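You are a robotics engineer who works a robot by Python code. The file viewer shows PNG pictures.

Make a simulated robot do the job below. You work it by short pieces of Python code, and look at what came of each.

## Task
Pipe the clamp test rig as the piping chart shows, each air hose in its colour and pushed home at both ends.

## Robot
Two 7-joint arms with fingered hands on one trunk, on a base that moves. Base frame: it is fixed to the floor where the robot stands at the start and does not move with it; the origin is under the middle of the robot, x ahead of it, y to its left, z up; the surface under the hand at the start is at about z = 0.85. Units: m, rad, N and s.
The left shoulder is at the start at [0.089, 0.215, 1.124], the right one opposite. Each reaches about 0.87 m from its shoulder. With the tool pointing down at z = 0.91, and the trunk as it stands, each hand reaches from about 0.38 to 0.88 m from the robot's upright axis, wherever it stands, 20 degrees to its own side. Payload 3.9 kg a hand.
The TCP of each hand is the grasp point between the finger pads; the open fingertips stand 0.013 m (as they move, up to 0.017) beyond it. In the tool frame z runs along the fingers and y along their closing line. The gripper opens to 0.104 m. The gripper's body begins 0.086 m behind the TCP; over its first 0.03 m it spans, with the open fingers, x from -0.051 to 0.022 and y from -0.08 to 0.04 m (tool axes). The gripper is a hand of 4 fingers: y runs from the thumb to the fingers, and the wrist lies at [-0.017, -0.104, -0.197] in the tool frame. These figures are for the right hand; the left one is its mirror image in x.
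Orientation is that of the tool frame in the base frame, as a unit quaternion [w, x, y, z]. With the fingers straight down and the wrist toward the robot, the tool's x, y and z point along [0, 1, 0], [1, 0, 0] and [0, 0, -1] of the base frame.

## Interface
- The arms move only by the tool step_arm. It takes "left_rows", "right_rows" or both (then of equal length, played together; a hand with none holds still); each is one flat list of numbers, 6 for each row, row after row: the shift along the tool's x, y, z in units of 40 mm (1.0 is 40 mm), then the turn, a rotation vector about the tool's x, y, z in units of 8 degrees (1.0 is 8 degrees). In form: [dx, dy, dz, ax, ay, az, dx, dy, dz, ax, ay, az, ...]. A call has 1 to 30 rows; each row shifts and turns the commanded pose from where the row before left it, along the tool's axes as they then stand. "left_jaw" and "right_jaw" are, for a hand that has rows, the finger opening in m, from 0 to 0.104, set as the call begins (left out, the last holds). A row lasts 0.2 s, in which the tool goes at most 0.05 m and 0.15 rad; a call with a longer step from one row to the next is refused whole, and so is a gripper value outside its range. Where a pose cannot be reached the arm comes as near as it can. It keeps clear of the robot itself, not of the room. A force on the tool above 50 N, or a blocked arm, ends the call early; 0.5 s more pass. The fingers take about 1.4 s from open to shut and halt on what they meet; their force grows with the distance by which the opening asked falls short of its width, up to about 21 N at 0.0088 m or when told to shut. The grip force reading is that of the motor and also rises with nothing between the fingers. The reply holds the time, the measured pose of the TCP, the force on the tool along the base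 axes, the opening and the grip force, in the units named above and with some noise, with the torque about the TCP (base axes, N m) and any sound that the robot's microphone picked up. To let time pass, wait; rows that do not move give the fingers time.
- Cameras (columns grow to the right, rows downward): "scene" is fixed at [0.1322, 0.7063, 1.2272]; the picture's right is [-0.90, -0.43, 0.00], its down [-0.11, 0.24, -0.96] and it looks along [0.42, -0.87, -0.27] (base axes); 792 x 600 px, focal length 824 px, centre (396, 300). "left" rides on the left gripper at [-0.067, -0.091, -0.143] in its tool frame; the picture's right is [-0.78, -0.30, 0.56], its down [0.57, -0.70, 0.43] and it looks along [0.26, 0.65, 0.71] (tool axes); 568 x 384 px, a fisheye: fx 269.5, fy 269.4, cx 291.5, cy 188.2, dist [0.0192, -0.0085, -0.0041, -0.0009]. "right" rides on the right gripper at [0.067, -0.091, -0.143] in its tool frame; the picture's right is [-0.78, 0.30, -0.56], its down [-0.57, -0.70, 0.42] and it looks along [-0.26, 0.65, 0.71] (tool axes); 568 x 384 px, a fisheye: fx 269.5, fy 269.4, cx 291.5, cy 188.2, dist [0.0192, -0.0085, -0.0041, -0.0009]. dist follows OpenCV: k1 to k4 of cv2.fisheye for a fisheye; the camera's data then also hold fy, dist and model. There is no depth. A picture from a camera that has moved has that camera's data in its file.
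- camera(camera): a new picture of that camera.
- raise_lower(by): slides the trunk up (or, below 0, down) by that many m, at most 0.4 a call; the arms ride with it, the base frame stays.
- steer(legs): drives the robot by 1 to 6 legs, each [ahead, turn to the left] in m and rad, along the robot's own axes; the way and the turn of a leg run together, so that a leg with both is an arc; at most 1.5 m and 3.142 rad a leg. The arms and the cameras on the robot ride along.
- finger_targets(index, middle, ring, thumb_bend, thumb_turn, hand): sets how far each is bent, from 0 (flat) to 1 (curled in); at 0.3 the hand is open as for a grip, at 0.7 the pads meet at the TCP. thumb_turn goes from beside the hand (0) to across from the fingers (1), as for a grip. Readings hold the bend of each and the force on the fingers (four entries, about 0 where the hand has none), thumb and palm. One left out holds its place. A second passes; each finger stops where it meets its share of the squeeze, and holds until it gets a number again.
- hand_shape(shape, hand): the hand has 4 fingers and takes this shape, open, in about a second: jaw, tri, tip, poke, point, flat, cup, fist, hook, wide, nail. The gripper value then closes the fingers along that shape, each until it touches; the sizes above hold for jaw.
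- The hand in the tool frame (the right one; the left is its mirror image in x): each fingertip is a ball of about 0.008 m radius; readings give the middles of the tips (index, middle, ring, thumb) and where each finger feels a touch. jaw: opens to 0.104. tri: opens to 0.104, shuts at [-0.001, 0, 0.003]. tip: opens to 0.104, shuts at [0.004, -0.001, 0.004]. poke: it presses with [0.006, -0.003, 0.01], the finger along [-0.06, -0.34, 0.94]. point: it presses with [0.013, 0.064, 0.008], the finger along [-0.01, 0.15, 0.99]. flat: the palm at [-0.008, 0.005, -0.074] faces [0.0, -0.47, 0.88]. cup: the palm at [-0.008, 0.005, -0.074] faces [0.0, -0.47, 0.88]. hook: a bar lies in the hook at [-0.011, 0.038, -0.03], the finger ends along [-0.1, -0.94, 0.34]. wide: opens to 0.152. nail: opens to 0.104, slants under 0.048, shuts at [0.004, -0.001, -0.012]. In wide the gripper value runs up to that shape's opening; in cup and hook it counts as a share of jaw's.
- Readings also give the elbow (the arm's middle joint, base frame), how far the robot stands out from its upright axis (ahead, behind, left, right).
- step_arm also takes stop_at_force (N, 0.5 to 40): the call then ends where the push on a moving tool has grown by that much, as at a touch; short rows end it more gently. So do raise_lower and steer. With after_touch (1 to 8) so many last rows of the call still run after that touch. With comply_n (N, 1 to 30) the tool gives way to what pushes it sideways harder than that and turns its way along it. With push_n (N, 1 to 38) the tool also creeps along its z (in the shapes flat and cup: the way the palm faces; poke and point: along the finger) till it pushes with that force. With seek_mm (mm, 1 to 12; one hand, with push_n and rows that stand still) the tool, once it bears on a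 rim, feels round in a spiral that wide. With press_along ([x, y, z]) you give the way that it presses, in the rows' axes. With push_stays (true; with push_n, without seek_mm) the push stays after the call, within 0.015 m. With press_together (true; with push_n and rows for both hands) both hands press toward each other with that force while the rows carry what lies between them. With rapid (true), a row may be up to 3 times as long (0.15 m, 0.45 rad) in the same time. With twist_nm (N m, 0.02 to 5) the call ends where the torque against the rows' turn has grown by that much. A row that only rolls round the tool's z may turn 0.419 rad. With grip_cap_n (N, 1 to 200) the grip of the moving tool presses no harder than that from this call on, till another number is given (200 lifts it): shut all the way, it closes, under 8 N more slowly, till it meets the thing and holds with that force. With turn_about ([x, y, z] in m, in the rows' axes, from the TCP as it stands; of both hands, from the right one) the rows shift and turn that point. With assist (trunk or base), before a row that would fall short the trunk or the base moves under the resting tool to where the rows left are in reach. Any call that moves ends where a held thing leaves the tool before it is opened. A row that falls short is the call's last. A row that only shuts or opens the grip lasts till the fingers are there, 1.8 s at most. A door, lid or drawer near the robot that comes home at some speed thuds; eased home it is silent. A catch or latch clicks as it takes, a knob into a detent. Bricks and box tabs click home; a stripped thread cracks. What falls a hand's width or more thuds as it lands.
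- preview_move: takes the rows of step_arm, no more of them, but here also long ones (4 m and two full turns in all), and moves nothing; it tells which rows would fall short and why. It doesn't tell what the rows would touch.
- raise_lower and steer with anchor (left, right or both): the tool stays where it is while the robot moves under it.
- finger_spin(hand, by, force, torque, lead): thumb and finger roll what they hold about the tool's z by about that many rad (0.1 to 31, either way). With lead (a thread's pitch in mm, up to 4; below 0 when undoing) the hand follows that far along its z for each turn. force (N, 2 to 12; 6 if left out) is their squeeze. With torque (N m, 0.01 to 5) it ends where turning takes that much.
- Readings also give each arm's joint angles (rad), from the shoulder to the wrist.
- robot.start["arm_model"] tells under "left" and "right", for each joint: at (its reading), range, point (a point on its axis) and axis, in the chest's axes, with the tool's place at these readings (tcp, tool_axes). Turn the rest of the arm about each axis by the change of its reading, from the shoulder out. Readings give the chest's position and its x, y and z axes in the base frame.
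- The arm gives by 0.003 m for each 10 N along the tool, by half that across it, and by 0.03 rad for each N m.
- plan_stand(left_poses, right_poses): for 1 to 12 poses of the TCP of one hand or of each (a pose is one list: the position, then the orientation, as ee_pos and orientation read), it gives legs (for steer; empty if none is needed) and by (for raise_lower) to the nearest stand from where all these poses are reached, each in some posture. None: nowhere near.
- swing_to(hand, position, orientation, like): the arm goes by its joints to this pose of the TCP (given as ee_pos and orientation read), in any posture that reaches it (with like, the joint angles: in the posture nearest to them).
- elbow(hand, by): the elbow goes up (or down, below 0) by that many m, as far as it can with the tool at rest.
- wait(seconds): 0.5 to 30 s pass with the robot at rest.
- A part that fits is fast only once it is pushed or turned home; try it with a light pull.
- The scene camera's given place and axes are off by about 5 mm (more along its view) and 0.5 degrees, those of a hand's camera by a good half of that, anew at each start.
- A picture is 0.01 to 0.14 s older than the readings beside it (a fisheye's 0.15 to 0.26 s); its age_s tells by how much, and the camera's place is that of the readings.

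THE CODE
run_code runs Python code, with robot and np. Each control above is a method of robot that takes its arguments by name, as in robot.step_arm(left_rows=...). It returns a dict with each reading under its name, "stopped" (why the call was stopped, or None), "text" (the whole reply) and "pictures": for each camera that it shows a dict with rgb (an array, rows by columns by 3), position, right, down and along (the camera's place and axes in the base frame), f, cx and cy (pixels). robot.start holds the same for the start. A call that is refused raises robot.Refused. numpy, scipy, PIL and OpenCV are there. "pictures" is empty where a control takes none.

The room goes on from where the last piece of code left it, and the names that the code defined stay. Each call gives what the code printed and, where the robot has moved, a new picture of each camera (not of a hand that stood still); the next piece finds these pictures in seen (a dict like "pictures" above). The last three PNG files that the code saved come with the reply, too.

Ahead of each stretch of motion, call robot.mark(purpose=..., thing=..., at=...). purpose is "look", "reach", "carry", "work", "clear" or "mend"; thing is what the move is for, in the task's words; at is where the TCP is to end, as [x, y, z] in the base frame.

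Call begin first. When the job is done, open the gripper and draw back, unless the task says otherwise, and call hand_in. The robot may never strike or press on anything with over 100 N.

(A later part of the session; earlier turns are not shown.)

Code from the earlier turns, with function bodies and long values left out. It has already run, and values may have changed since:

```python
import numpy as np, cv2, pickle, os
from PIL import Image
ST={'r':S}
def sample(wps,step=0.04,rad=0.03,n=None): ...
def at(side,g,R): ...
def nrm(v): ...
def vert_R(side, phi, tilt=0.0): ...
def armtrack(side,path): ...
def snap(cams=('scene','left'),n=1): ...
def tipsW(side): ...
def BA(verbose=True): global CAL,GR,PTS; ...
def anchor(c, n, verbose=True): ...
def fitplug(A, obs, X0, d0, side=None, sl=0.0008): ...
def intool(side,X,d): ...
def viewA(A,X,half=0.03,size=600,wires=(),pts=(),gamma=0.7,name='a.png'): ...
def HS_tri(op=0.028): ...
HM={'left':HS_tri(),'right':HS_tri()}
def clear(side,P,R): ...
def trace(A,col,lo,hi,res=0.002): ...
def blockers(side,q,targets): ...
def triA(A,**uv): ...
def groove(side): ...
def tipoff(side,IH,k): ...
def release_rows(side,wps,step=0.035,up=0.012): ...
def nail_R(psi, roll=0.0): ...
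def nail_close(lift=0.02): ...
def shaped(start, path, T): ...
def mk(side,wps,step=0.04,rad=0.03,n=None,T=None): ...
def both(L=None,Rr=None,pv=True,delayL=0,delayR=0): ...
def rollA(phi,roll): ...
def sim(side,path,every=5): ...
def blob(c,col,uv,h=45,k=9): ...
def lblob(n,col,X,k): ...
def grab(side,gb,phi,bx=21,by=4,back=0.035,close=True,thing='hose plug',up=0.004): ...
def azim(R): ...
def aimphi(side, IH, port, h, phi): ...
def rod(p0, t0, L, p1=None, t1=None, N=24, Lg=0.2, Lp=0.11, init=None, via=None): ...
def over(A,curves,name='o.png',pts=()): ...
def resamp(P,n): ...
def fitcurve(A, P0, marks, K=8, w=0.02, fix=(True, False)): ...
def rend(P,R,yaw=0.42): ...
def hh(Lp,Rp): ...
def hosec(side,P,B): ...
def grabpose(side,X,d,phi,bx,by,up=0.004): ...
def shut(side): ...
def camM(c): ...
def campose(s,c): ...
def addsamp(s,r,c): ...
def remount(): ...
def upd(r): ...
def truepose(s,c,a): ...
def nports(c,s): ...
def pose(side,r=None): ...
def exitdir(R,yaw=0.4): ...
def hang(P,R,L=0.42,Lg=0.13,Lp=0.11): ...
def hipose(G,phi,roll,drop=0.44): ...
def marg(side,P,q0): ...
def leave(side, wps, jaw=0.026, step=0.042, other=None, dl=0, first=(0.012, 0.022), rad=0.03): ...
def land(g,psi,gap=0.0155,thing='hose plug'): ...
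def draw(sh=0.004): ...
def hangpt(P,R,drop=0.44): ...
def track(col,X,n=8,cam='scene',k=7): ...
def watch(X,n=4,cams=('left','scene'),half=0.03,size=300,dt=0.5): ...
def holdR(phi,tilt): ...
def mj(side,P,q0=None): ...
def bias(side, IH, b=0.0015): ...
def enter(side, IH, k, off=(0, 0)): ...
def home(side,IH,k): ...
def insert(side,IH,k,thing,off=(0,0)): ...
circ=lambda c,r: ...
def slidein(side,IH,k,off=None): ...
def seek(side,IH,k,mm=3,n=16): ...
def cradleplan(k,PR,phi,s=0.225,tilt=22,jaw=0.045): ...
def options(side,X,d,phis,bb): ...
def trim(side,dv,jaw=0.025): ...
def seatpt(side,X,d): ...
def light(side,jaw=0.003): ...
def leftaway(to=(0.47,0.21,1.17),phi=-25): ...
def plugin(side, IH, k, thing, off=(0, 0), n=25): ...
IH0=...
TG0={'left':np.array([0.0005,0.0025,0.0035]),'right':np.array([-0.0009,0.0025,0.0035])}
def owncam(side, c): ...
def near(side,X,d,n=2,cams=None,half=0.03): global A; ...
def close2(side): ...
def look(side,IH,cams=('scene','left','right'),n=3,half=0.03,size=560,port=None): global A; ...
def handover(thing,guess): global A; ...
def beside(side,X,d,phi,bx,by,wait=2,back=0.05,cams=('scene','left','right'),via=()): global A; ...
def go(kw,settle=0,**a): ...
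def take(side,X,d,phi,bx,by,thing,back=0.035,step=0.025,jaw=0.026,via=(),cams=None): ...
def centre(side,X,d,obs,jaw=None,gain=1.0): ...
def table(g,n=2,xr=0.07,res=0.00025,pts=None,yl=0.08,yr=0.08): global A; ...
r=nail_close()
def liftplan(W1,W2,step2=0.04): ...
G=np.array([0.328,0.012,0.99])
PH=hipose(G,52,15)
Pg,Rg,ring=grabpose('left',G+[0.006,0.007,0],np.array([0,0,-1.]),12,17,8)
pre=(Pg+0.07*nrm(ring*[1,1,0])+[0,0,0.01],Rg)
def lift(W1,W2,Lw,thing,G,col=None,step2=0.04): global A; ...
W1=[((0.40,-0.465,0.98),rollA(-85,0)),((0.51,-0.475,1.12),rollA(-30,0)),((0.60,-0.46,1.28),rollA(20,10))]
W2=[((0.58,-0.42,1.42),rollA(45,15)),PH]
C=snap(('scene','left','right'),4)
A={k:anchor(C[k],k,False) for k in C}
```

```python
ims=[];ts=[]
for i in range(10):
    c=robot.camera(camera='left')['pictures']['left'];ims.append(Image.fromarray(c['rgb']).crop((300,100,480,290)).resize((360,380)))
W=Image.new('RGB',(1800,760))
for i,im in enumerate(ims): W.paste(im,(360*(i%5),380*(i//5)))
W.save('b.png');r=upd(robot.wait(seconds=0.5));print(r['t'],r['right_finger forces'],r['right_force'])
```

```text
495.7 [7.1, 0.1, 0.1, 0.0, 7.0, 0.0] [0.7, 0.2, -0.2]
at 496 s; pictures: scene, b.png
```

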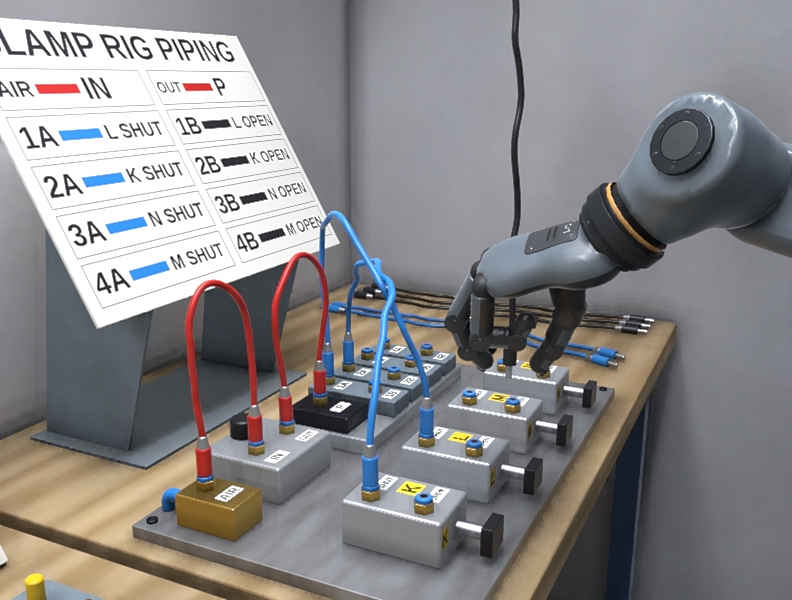

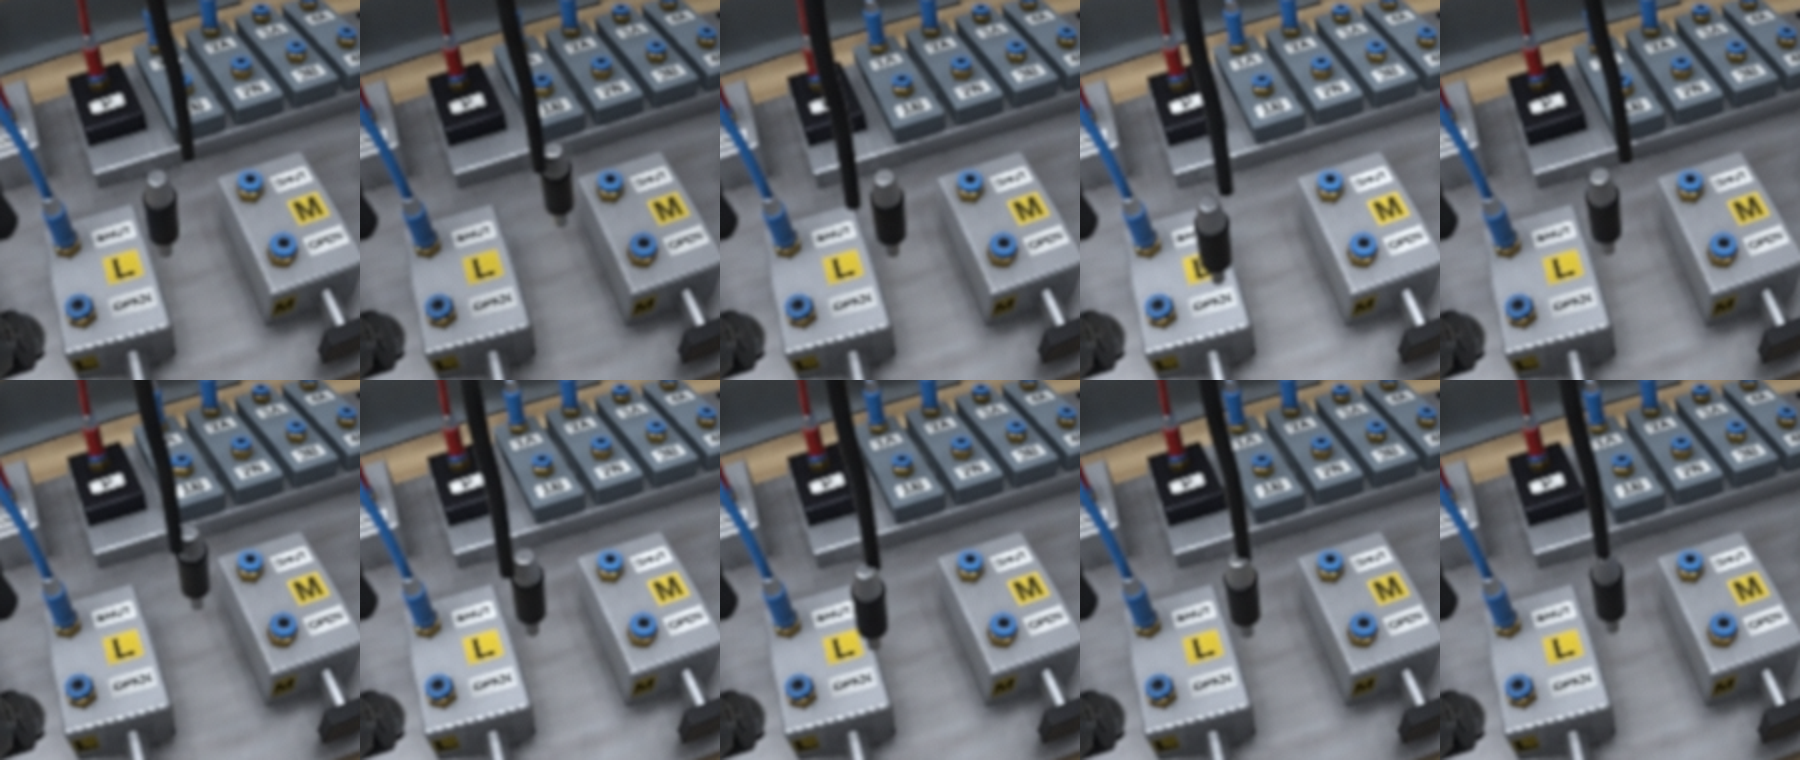

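```python
upd(robot.wait(seconds=2))
C=snap(('scene','left','right'),4);A={k:anchor(C[k],k,False) for k in C};viewA(A,G+[0.005,0.007,0],0.04,600)
```

```text
scene box 478 303 scale 6.977
left box 335 156 scale 5.556
right box 83 306 scale 15.789
at 498 s; pictures: scene, a.png
```

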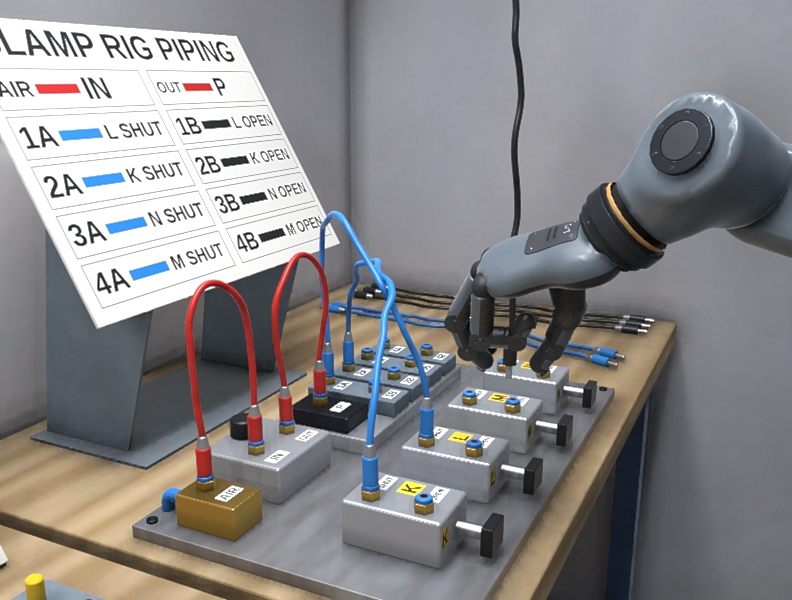

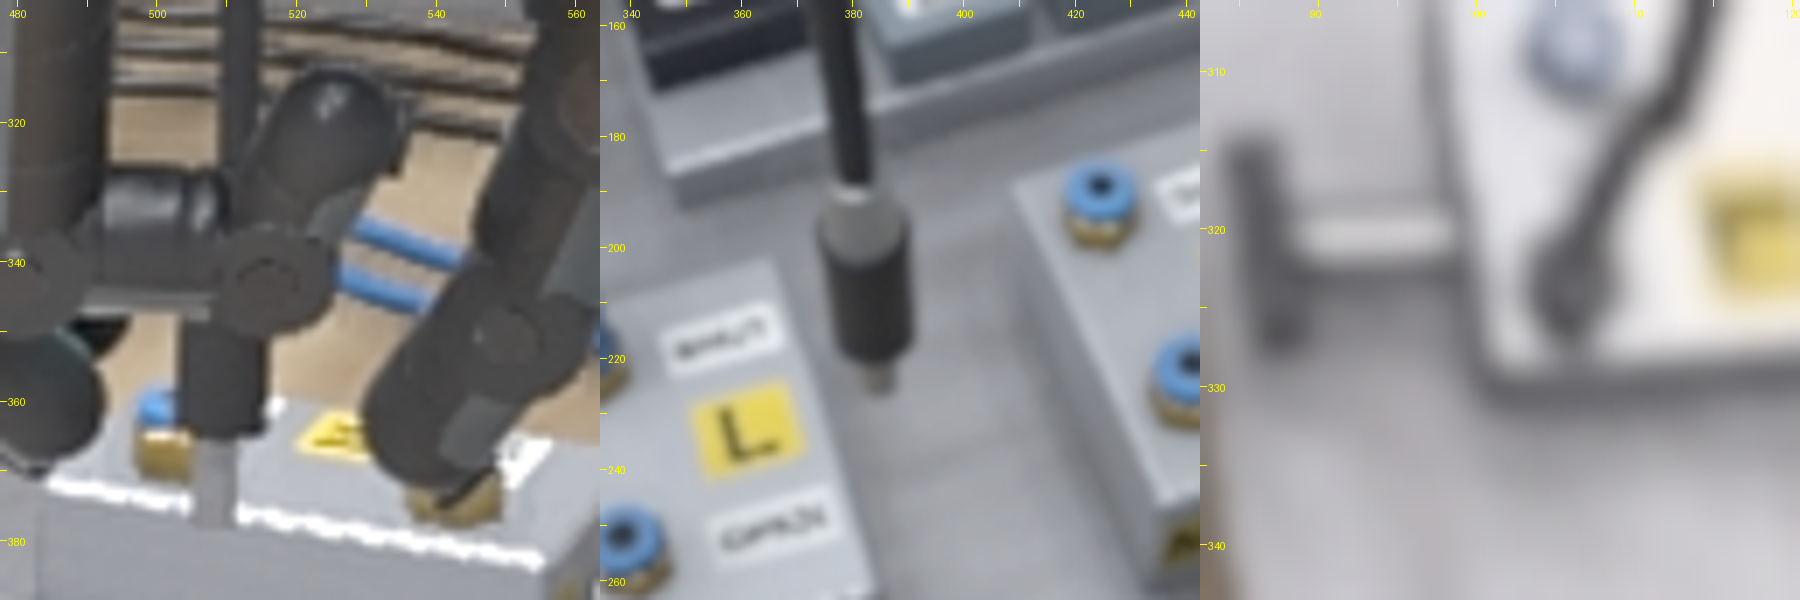

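```python
X,d=fitplug(A,[('scene','tip',(508,377),.6),('scene','front',(509,363.7),.5),('left','rear',(381.7,197.3),.7),('left','front',(383.8,215.3),.7),('left','tip',(384.8,224),.8),('left','top',(380.5,189.3),.8),('right','mid',(106,323.5),.8)],G,[0,0,-1])
TG0['left']=np.array([0.0,0.003,0.0035])
take('left',X,d,12,17,8,'first black hose, hanging plug')
```

```text
res [-0.4 -0.1  0.3 -0.1 -0.1  0.3  0.1  0.3  0.  -0.  -0.  -0.4  0.3  0.2  0.1 -0. ]
centre [0.3419 0.0222 0.9855] dir [ 0.058  0.005 -0.998] tip [0.3433 0.0224 0.9606]
rows 5 hand-hand (0.305, 4, 20, 13)
  left {} q [-0.29  0.09 -0.73  1.93 -0.62 -0.92  1.08] elbow [-0.12  0.23  1.12]
left t 499.5  [0.3387 0.0233 0.992 ] F [0.0, -0.2, -0.9] ff [0.0, 0.0, 0.1, 0.1, 0.0] 
off [0.2 1.3 0.8]
scene {'tip': (507.7, 377.0), 'front': (509.1, 363.7), 'rear': (511.7, 338.8), 'top': (512.9, 328.2)}
left {'tip': (309.6, 257.1), 'front': (304.3, 248.8), 'rear': (293.0, 231.1), 'top': (287.6, 222.6)}
scene box 478 319 scale 9.375
left box 256 198 scale 7.143
centre [-0.1  2.   7.4] at tips [-1.1  2.5  4. ] dir [ 0.29 -0.13  0.95]
at 500 s; pictures: scene, left, a.png
```

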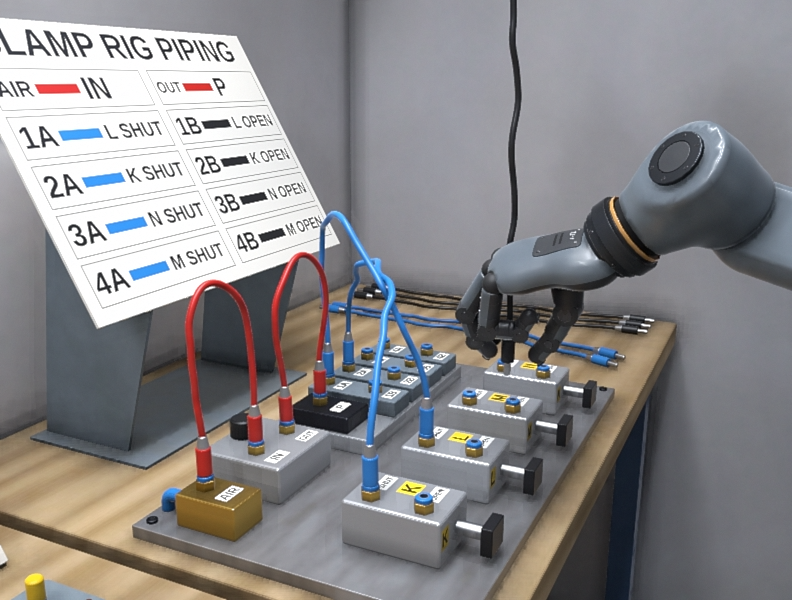

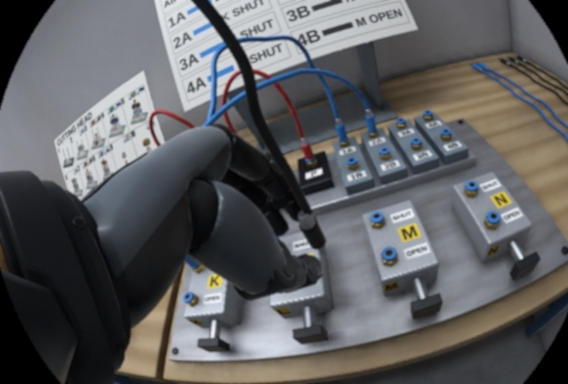

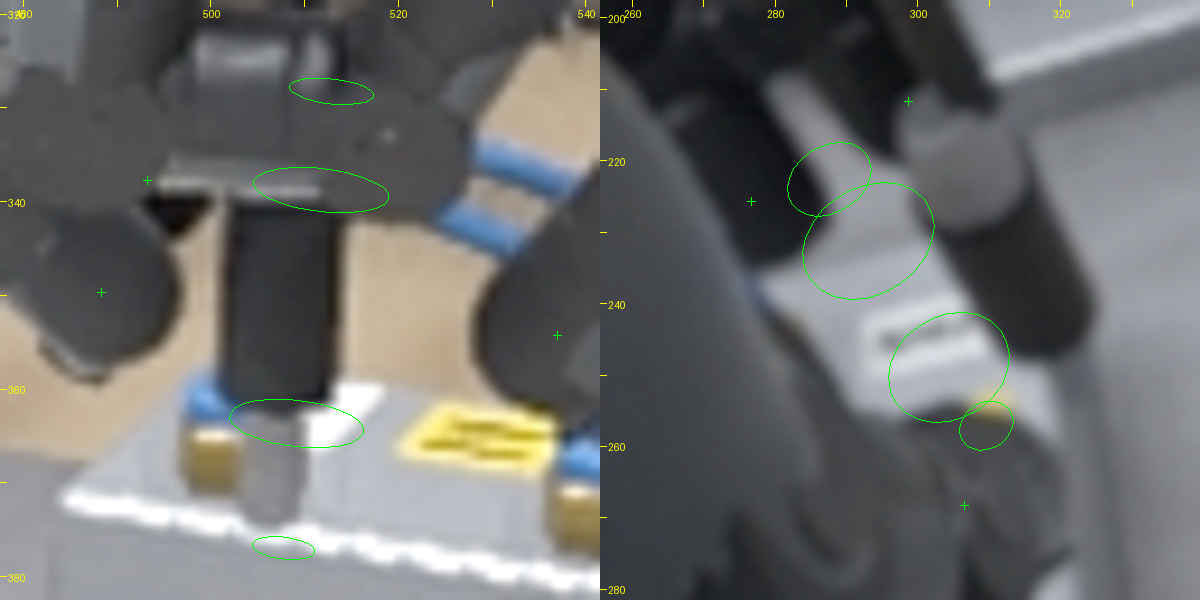

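```python
P,Rg,ring=grabpose('left',X,d,12,28,8,up=0.003)
m=mk('left',[(P,Rg)],n=6);go(both(m,None),settle=4);upd(robot.wait(seconds=2))
near('left',X,d,n=3)
```

```text
rows 6 hand-hand (0.307, 0, 20, 13)
  left {} q [-0.27  0.26 -0.73  1.98 -0.47 -0.76  1.24] elbow [-0.11  0.28  1.12]
left t 502.1  [0.3386 0.0212 0.9898] F [0.1, 0.0, 0.2] ff [0.1, 0.0, 0.1, 0.0, 0.0] 
scene {'tip': (507.7, 377.0), 'front': (509.1, 363.7), 'rear': (511.7, 338.8), 'top': (512.9, 328.2)}
left {'tip': (299.8, 259.0), 'front': (297.2, 249.8), 'rear': (291.5, 229.8), 'top': (288.8, 220.1)}
scene box 478 319 scale 9.375
left box 252 198 scale 7.143
centre [2.2 3.  5.6] at tips [1.4 3.2 4. ] dir [ 0.46 -0.12  0.88]
at 506 s; pictures: scene, left, a.png
```

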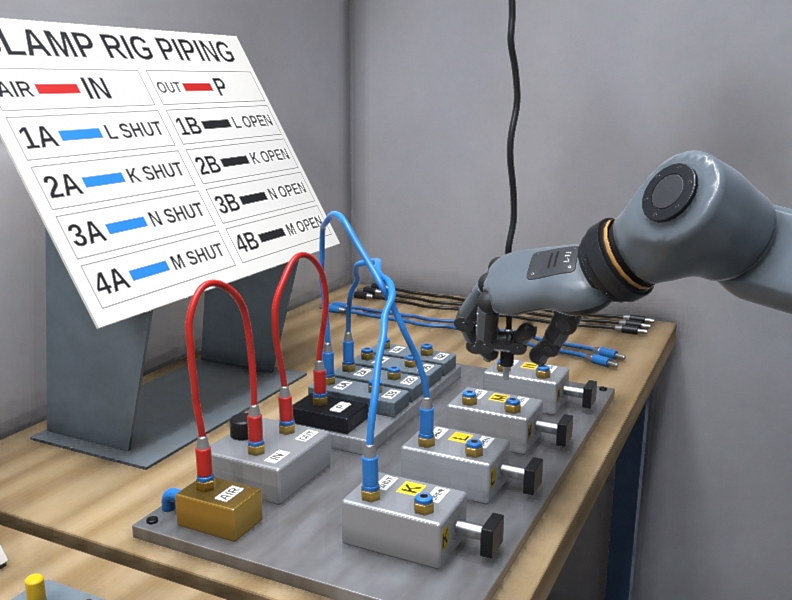

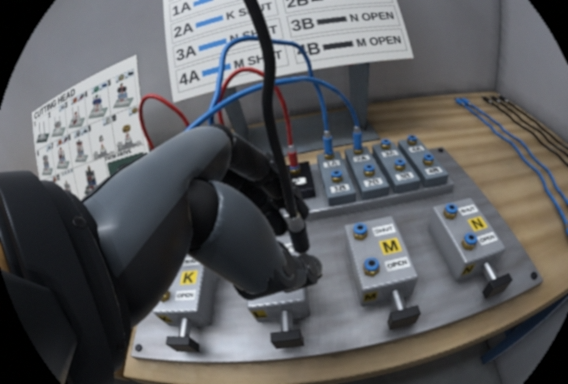

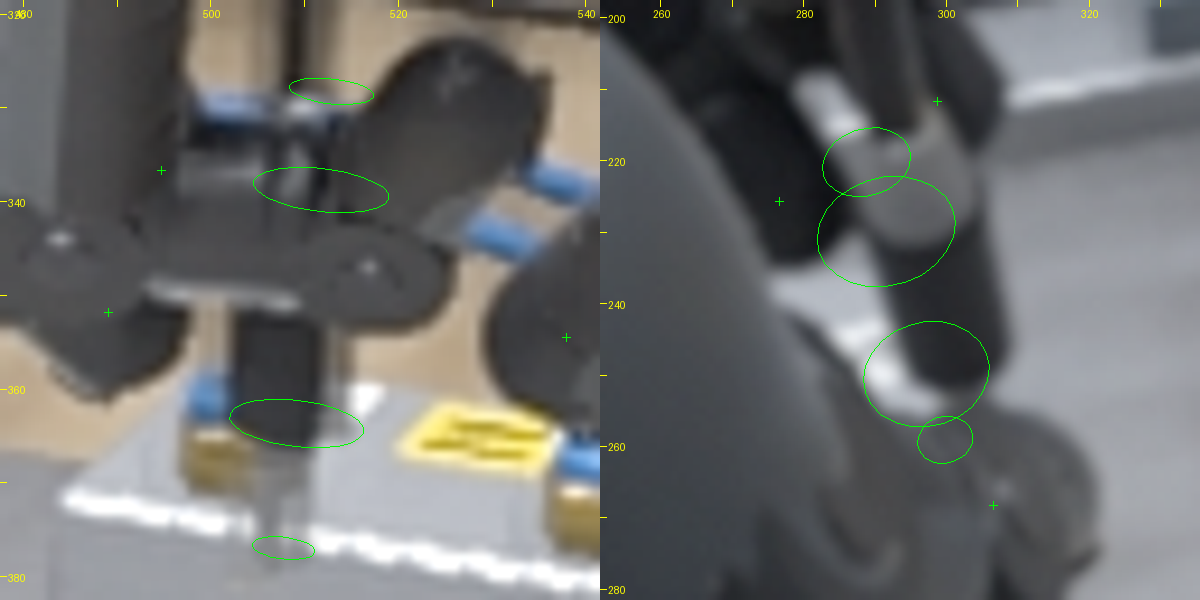

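```python
upd(robot.wait(seconds=3))
near('left',X,d,n=4)
```

```text
scene {'tip': (507.7, 377.0), 'front': (509.1, 363.7), 'rear': (511.7, 338.8), 'top': (512.9, 328.2)}
left {'tip': (299.8, 259.0), 'front': (297.2, 249.8), 'rear': (291.5, 229.8), 'top': (288.8, 220.1)}
scene box 478 319 scale 9.375
left box 252 198 scale 7.143
centre [2.2 3.  5.6] at tips [1.4 3.2 4. ] dir [ 0.46 -0.12  0.88]
at 509 s; pictures: scene, a.png
```

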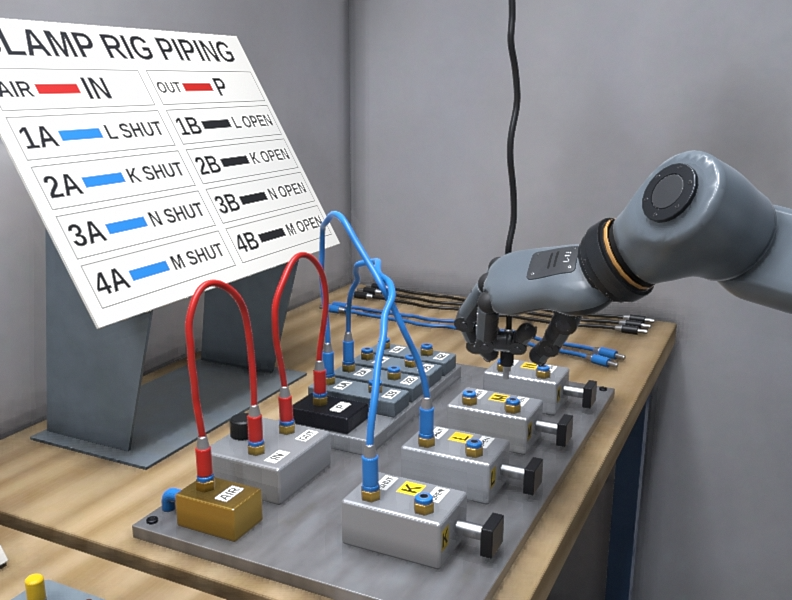

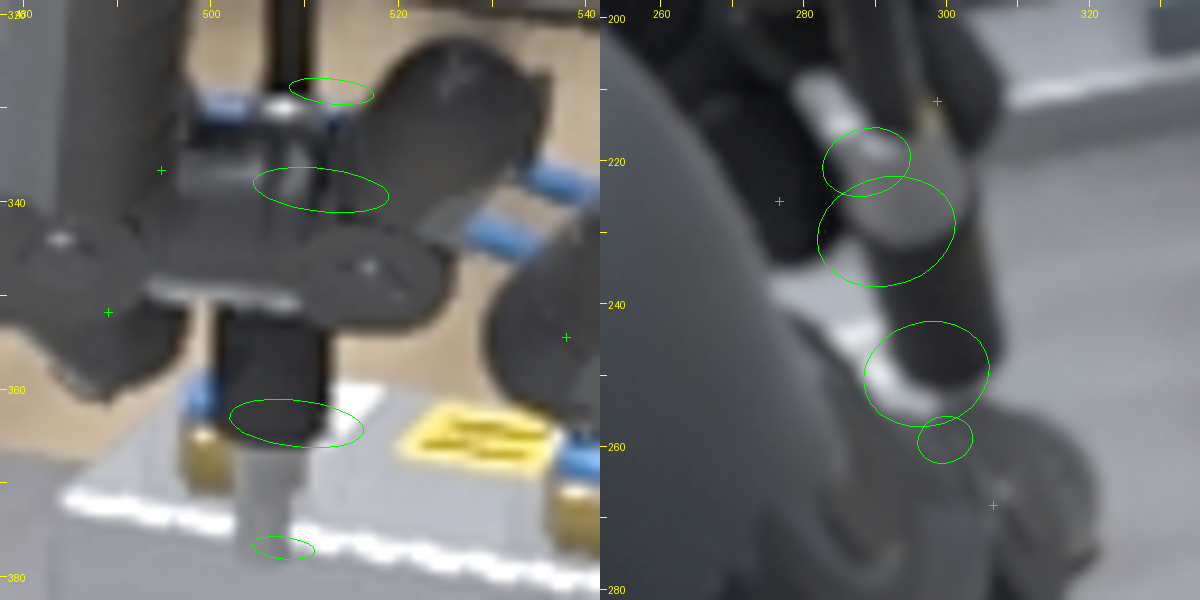

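```python
X,d=centre('left',X,d,[('scene','tip',(505.5,377.7),.6),('scene','front',(506.3,364.6),.5),('scene','top',(508.2,329.7),.6),('left','rear',(294.2,225.3),.7),('left','front',(300.2,245),.7),('left','top',(291,215.8),.8)])
if not ST['trimmed']:
    print(close2('left'));near('left',X,d)
```

```text
res [-0.6 -0.6 -0.9 -0.8 -0.8 -1.1 -0.   0.8  0.5  2.3  0.2  0.3 -0.1  0.1]
centre [0.3462 0.0201 0.9836] dir [ 0.019 -0.027 -0.999] tip [0.3467 0.0194 0.9586]
centre [0.7 6.4 9.3] at tips [-1.9  7.4  4. ] dir [ 0.44 -0.17  0.88]
trim [-0.9  4.9  3.3]
scene {'tip': (505.1, 377.4), 'front': (505.8, 364.2), 'rear': (507.1, 339.5), 'top': (507.7, 329.0)}
left {'tip': (302.5, 260.9), 'front': (299.4, 251.1), 'rear': (292.7, 230.2), 'top': (289.5, 220.2)}
scene box 474 319 scale 9.375
left box 253 198 scale 6.977
centre [1.4 1.8 5.9] at tips [0.4 2.2 4. ] dir [ 0.44 -0.17  0.88]
at 510 s; pictures: scene, left, a.png
```

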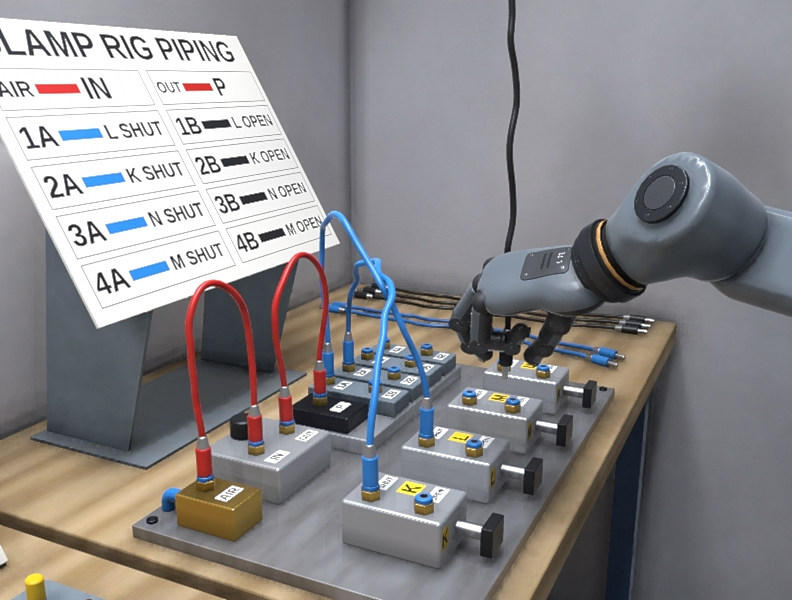

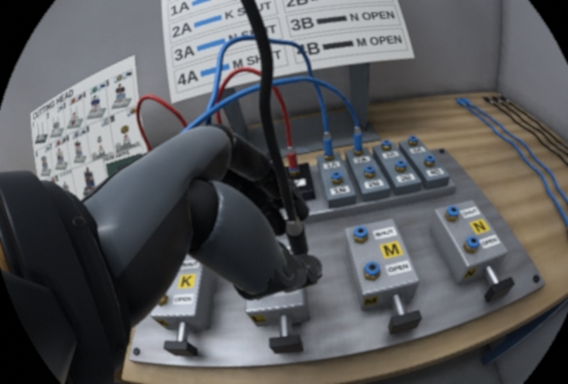

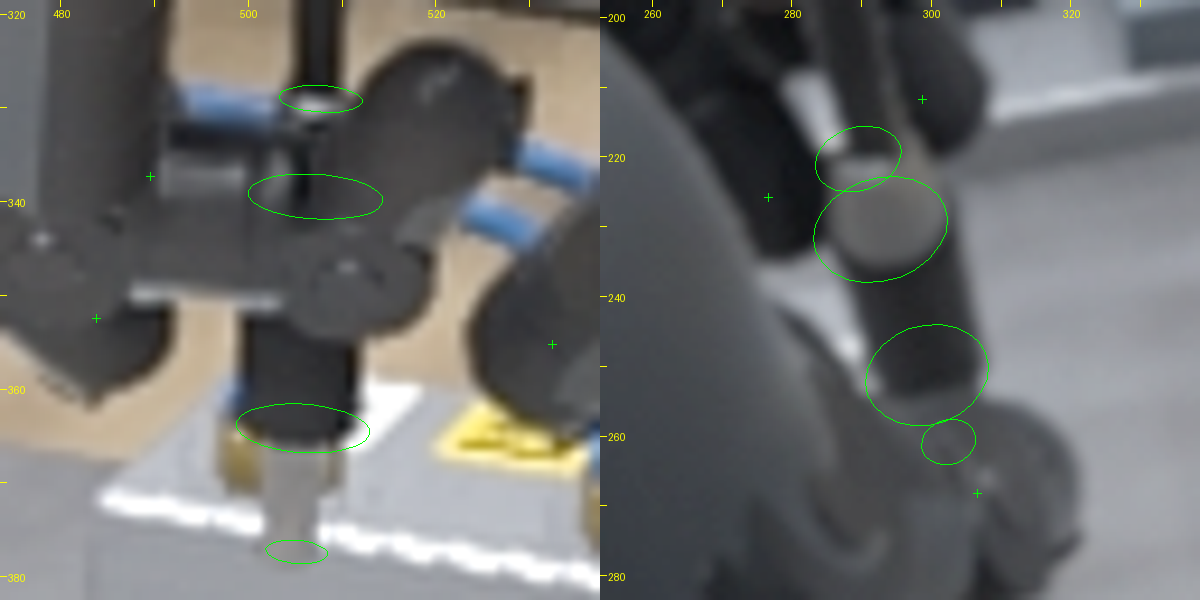

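```python
print(close2('left'));near('left',X,d)
```

```text
light t 511.1 0.0095 [2.5, 3.7, 0.0, 0.0, 5.5, 0.0] [[-0.0078, 0.0122, 0.0031], [0.0107, 0.0118, 0.003], [0.0297, -0.0076, -0.0582], [0.0007, -0.0091, 0.0019]]
t 512.0 grip [7.2, 11.6, 0.0, 0.1, 16.8, 0.1] [[-0.0079, 0.0098, 0.0035], [0.0107, 0.0118, 0.003], [0.0294, -0.0051, -0.0624], [-0.0005, -0.0083, 0.0022]]
True
scene {'tip': (505.1, 377.4), 'front': (505.8, 364.2), 'rear': (507.1, 339.5), 'top': (507.7, 329.0)}
left {'tip': (302.3, 260.8), 'front': (299.2, 251.1), 'rear': (292.5, 230.3), 'top': (289.3, 220.3)}
scene box 474 319 scale 9.375
left box 253 199 scale 7.143
centre [1.5 1.9 6. ] at tips [0.6 2.3 4. ] dir [ 0.44 -0.17  0.88]
at 512 s; pictures: scene, left, a.png
```

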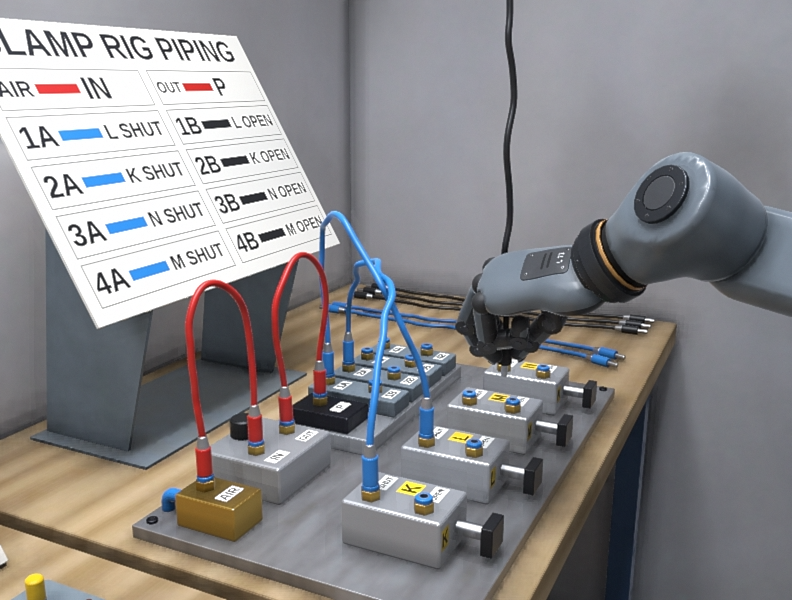

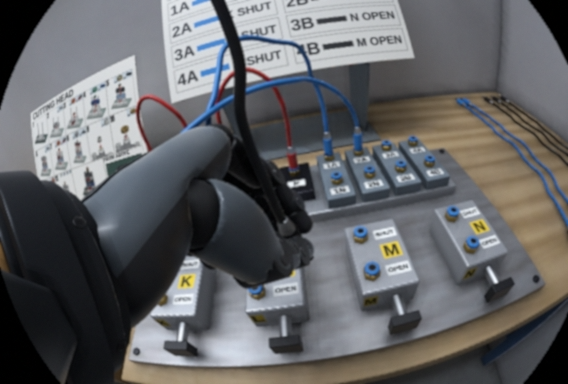

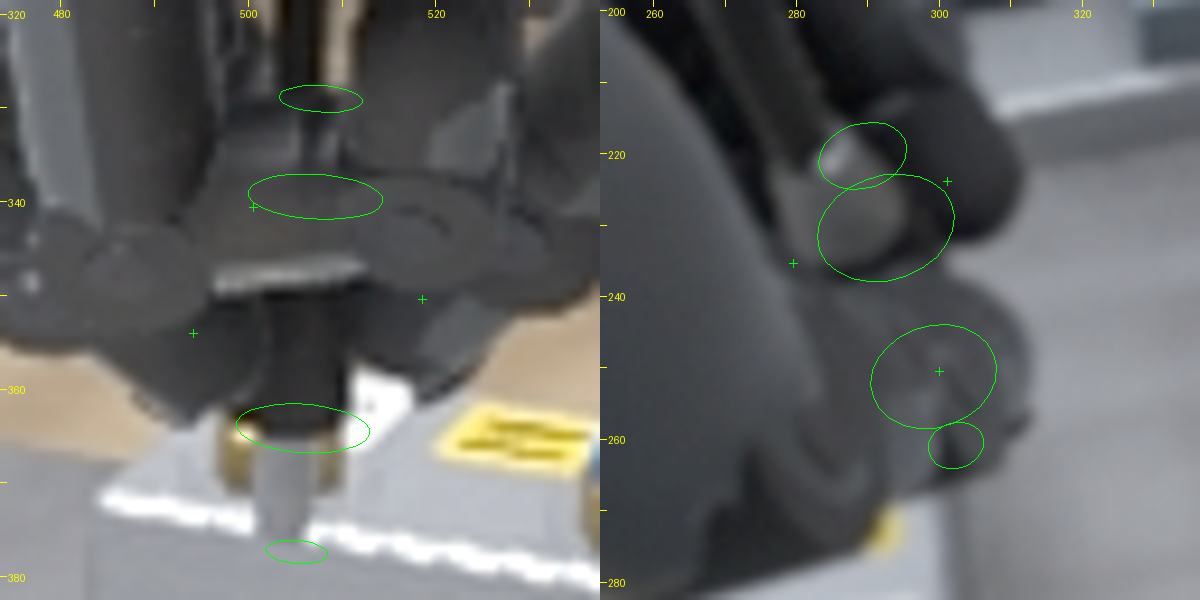

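```python
X,d=fitplug(A,[('scene','tip',(503.4,375.3),.6),('scene','front',(504,363.3),.6),('left','rear',(287.5,229.5),.7),('left','top',(282.5,220.5),.7)],X,d,side='left',sl=0.001)
IHL=intool('left',X,d);SKIP={'LO'}
for phi in (10,20,30): print(phi,{k:v for k,v in clear('left',*aimphi('left',IHL,PTS['LO'],-0.014,phi)).items() if v[0]<0.02},mj('left',aimphi('left',IHL,PTS['LO'],-0.014,phi)))
def tocl(k,IH,phi,Rw,thing,dv=(-0.005,-0.005,0),h=0.025):
    Pg=aimphi('left',IH,PTS[k],0.004,phi)
    R_=mk('right',Rw,step=0.036,rad=0.06)
    L_=mk('left',[aimphi('left',IH,PTS[k]+dv,h,phi),Pg],rad=0.02,n=len(R_)-4)
    kw=both(L_,R_,delayL=4);sim('right',R_)
    robot.mark(purpose='carry',thing=thing,at=[float(v) for v in Pg[0]])
    r=go(kw,settle=3);return look('left',IH,port=k)
```

```text
res [ 0.   0.2  0.2 -0.5  0.2  0.2  0.   0.  -0.7 -0.5  0.   0.2  0.2]
in tool: centre [2.5 3.5 4.8] dir [ 0.327 -0.153  0.932]
centre [0.3474 0.0218 0.9844] dir [ 0.058 -0.142 -0.988] tip [0.3488 0.0182 0.9597]
10 {'blocks': (0.016, 12), 'ports': (0.009, 1)} (0.68, 4)
20 {'blocks': (0.016, 12), 'ports': (0.008, 1)} (0.57, 2)
30 {'blocks': (0.016, 12), 'ports': (0.009, 1)} (0.42, 2)
at 512 s; pictures: none, as the robot has not moved
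```

```python
X,d=tocl('LO',IHL,22,[at('right',(0.44,-0.12,1.28),rollA(25,8)),at('right',(0.43,-0.175,1.11),holdR(-5,12))],'first black hose to L OPEN')
```

```text
rows 13 hand-hand (0.198, 12, 22, 22)
  left {} q [-0.25  0.17 -0.68  1.83 -0.64 -0.89  1.34] elbow [-0.1   0.25  1.12]
  right {} q [ 0.36  1.03 -0.69  2.15  0.51 -1.14  1.21] elbow [ 0.06 -0.45  1.26]
  n 13 margin 0.26 row 6 joint 4 end q [ 0.36  1.03 -0.69  2.15  0.51 -1.14  1.21] elbow [ 0.06 -0.45  1.26]
left t 515.5  [0.3529 0.0667 0.9471] F [0.0, -0.1, 0.6] ff [7.4, 12.1, 0.0, 0.1, 16.8] 
right t 515.5  [ 0.4317 -0.1762  1.0942] F [0.3, -0.2, -0.5] ff [7.1, 0.1, 0.0, 0.0, 6.5] 
scene {'tip': (474.5, 437.2), 'front': (474.9, 423.6), 'rear': (475.8, 398.2), 'top': (476.2, 387.5)} port [473.7 440.7]
left {'tip': (303.4, 257.5), 'front': (298.3, 248.7), 'rear': (287.6, 229.7), 'top': (282.5, 220.5)} port [304.4 259.1]
right {'tip': (39.4, 255.0), 'front': (35.4, 251.3), 'rear': (27.4, 243.9), 'top': (23.9, 240.5)} port [ 40.5 255.4]
scene box 442 386 scale 8.485
left box 255 204 scale 6.829
right box 13 229 scale 13.333
tip off [-0.6 -0.2  3.4] [[-0.0079, 0.0098, 0.0035], [0.0107, 0.0118, 0.003], [0.0299, -0.0043, -0.0641], [-0.0005, -0.0083, 0.0022]]
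at 515 s; pictures: scene, right, left, a.png
```

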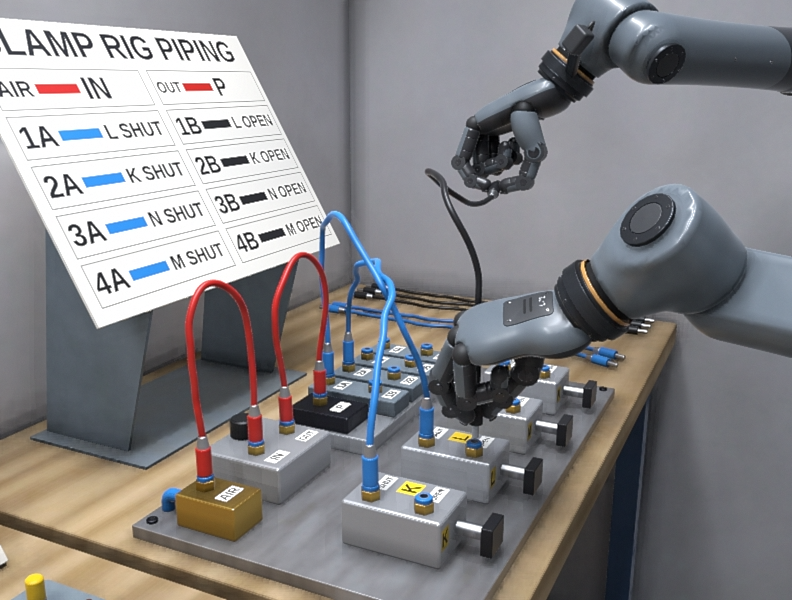

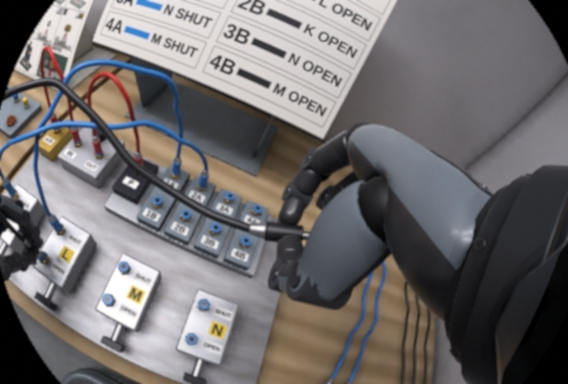

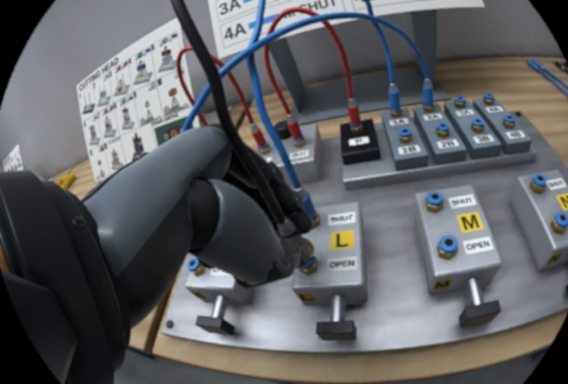

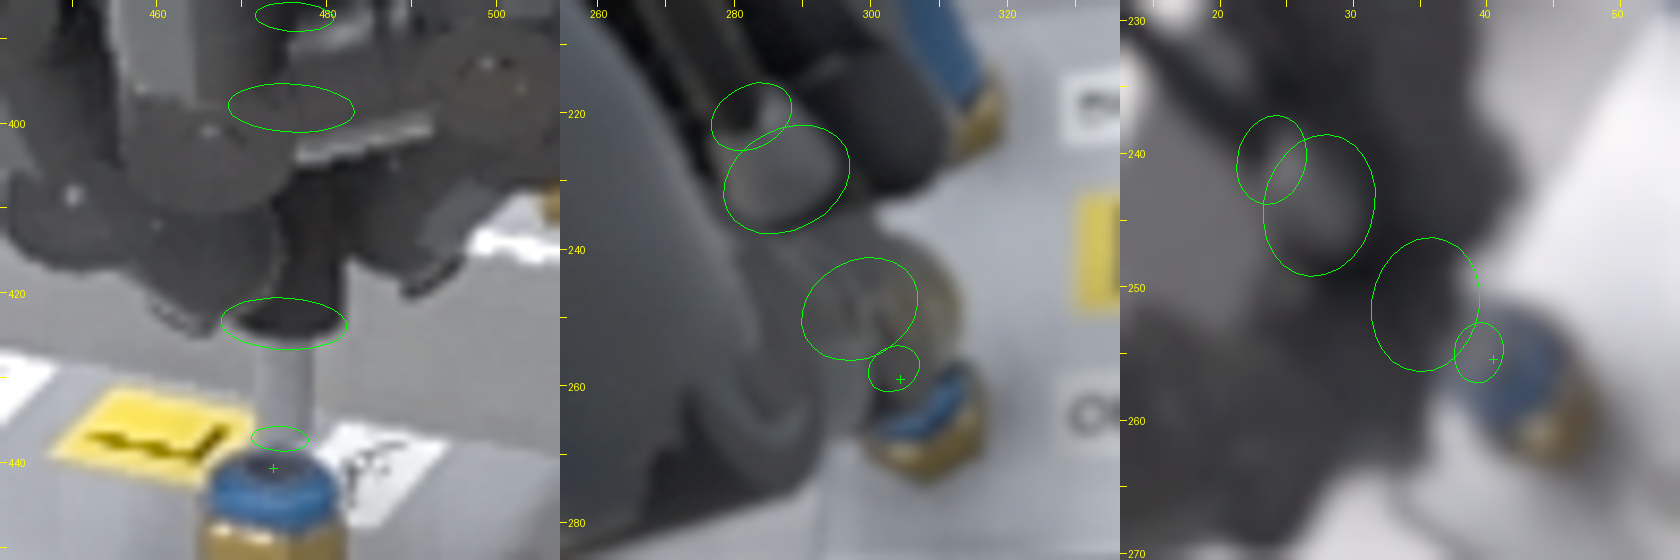

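```python
h=plugin('left',IHL,'LO','first black hose into L OPEN',(-0.0008,-0.0014))
X,d=look('left',IHL,cams=('scene','left'),port='LO')
```

```text
seek t 521.2 stopped in row 1 (left hand): it sank and bears again, or is held from two sides; the commanded pose is now the measured one [  0.4   1.4 -16.5] [-4.7, -1.2, 4.4] snap [ -1.1  -2.1 -19.3]
['the left tool went since the first touch: [-0.0017, -0.0023, -0.0124]']
[10.8, 16.6, 0.1, 0.1, 21.7, 0.1]
seat [array([0.0017, 0.0052, 0.0016]), array([ 0.2777, -0.2267,  0.9335])]
scene {'tip': (472.1, 458.4), 'front': (473.7, 444.7), 'rear': (476.5, 419.2), 'top': (477.7, 408.5)} port [473.7 440.7]
left {'tip': (303.3, 257.5), 'front': (298.3, 248.6), 'rear': (287.6, 229.7), 'top': (282.5, 220.5)} port [297.2 245.5]
scene box 441 407 scale 8.485
left box 255 204 scale 6.829
tip off [  0.4   1.4 -16.5] [[-0.0082, 0.009, 0.0031], [0.0115, 0.0126, 0.0037], [0.0299, -0.0043, -0.0641], [-0.0015, -0.0051, 0.0015]]
at 521 s; pictures: scene, left, a.png
```

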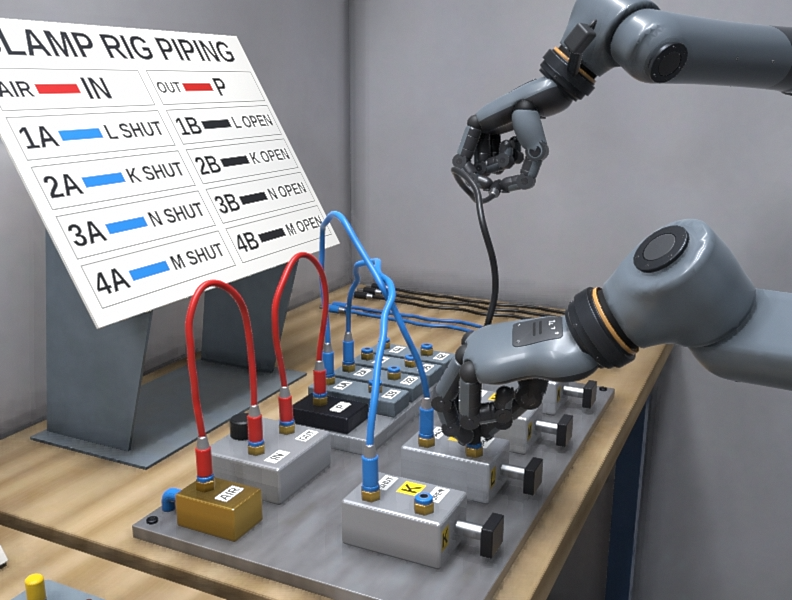

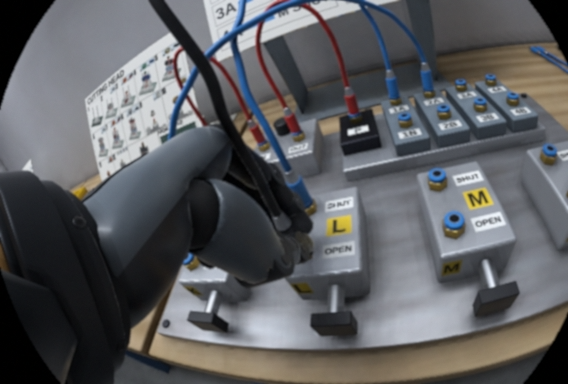

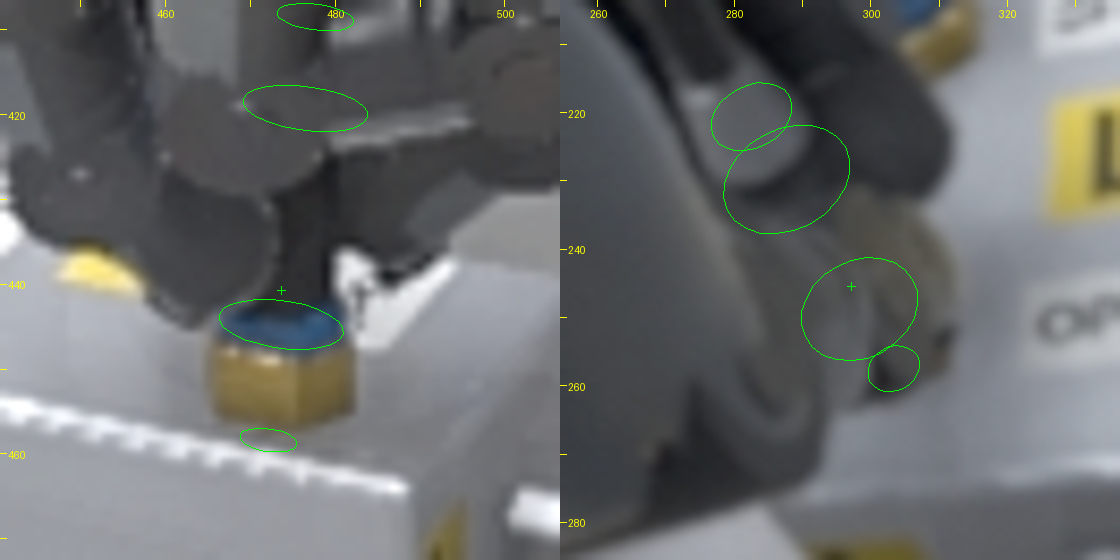

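```python
def cradle(k,PR,phi,thing,jaw=0.04,dv=(0.004,0,-0.003),dv0=(0,0,0),s=0.225,n=11):
    global A
    cv,W=cradleplan(k,PR,phi,s=s);W=[(W[0][0]+dv0,W[0][1]),(W[1][0]+(np.array(dv0)+dv)/2,W[1][1]),(W[2][0]+dv,W[2][1])];print(np.round([w[0] for w in W],3))
    R_=mk('right',[PR],n=n)
    kw=leave('left',W,jaw=jaw,step=0.03,other=R_,first=(0.004,0.028),rad=0.02);print(mj('left',W[-1]),mj('right',PR))
    robot.mark(purpose='reach',thing=thing,at=[float(v) for v in W[-1][0]])
    r=go(kw,left_jaw=jaw)
    C=snap(('scene','left'),2);A={k:anchor(C[k],k,False) for k in C}
    viewA(A,pose('left')[0]+[0,0,0.015],0.06,600,[cv],tipsW('left')[[0,1,3]])
cradle('LO',at('right',(0.42,-0.16,1.025),holdR(-8,30)),15,'first black hose, middle',jaw=0.034,dv0=(-0.008,0,0),dv=(0.0,0,-0.003))
```

```text
[[0.339 0.092 1.036]
 [0.343 0.067 1.093]
 [0.359 0.008 1.108]]
rows 13 hand-hand (0.133, 11, 21, 22)
  left {'blocks': (0.008, 0, 12), 'ports': (0.0, 0, 1)} q [ 0.04  0.1  -0.71  2.15 -0.26 -1.47  1.09] elbow [-0.02  0.23  1.11]
  right {} q [ 0.12  0.89 -0.67  1.98  0.39 -0.71  1.27] elbow [ 0.   -0.44  1.21]
(0.37, 4) (0.53, 4)
left t 524.4  [0.3607 0.0095 1.1075] F [0.0, -0.3, -0.3] ff [0.0, 0.1, 0.1, 0.0, 0.1] 
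right t 524.4  [ 0.4215 -0.1595  1.0119] F [0.7, 0.1, -0.3] ff [7.1, 0.0, 0.1, 0.0, 6.4] 
scene box 434 130 scale 4.545
left box 193 133 scale 3.158
at 524 s; pictures: scene, right, left, a.png
```

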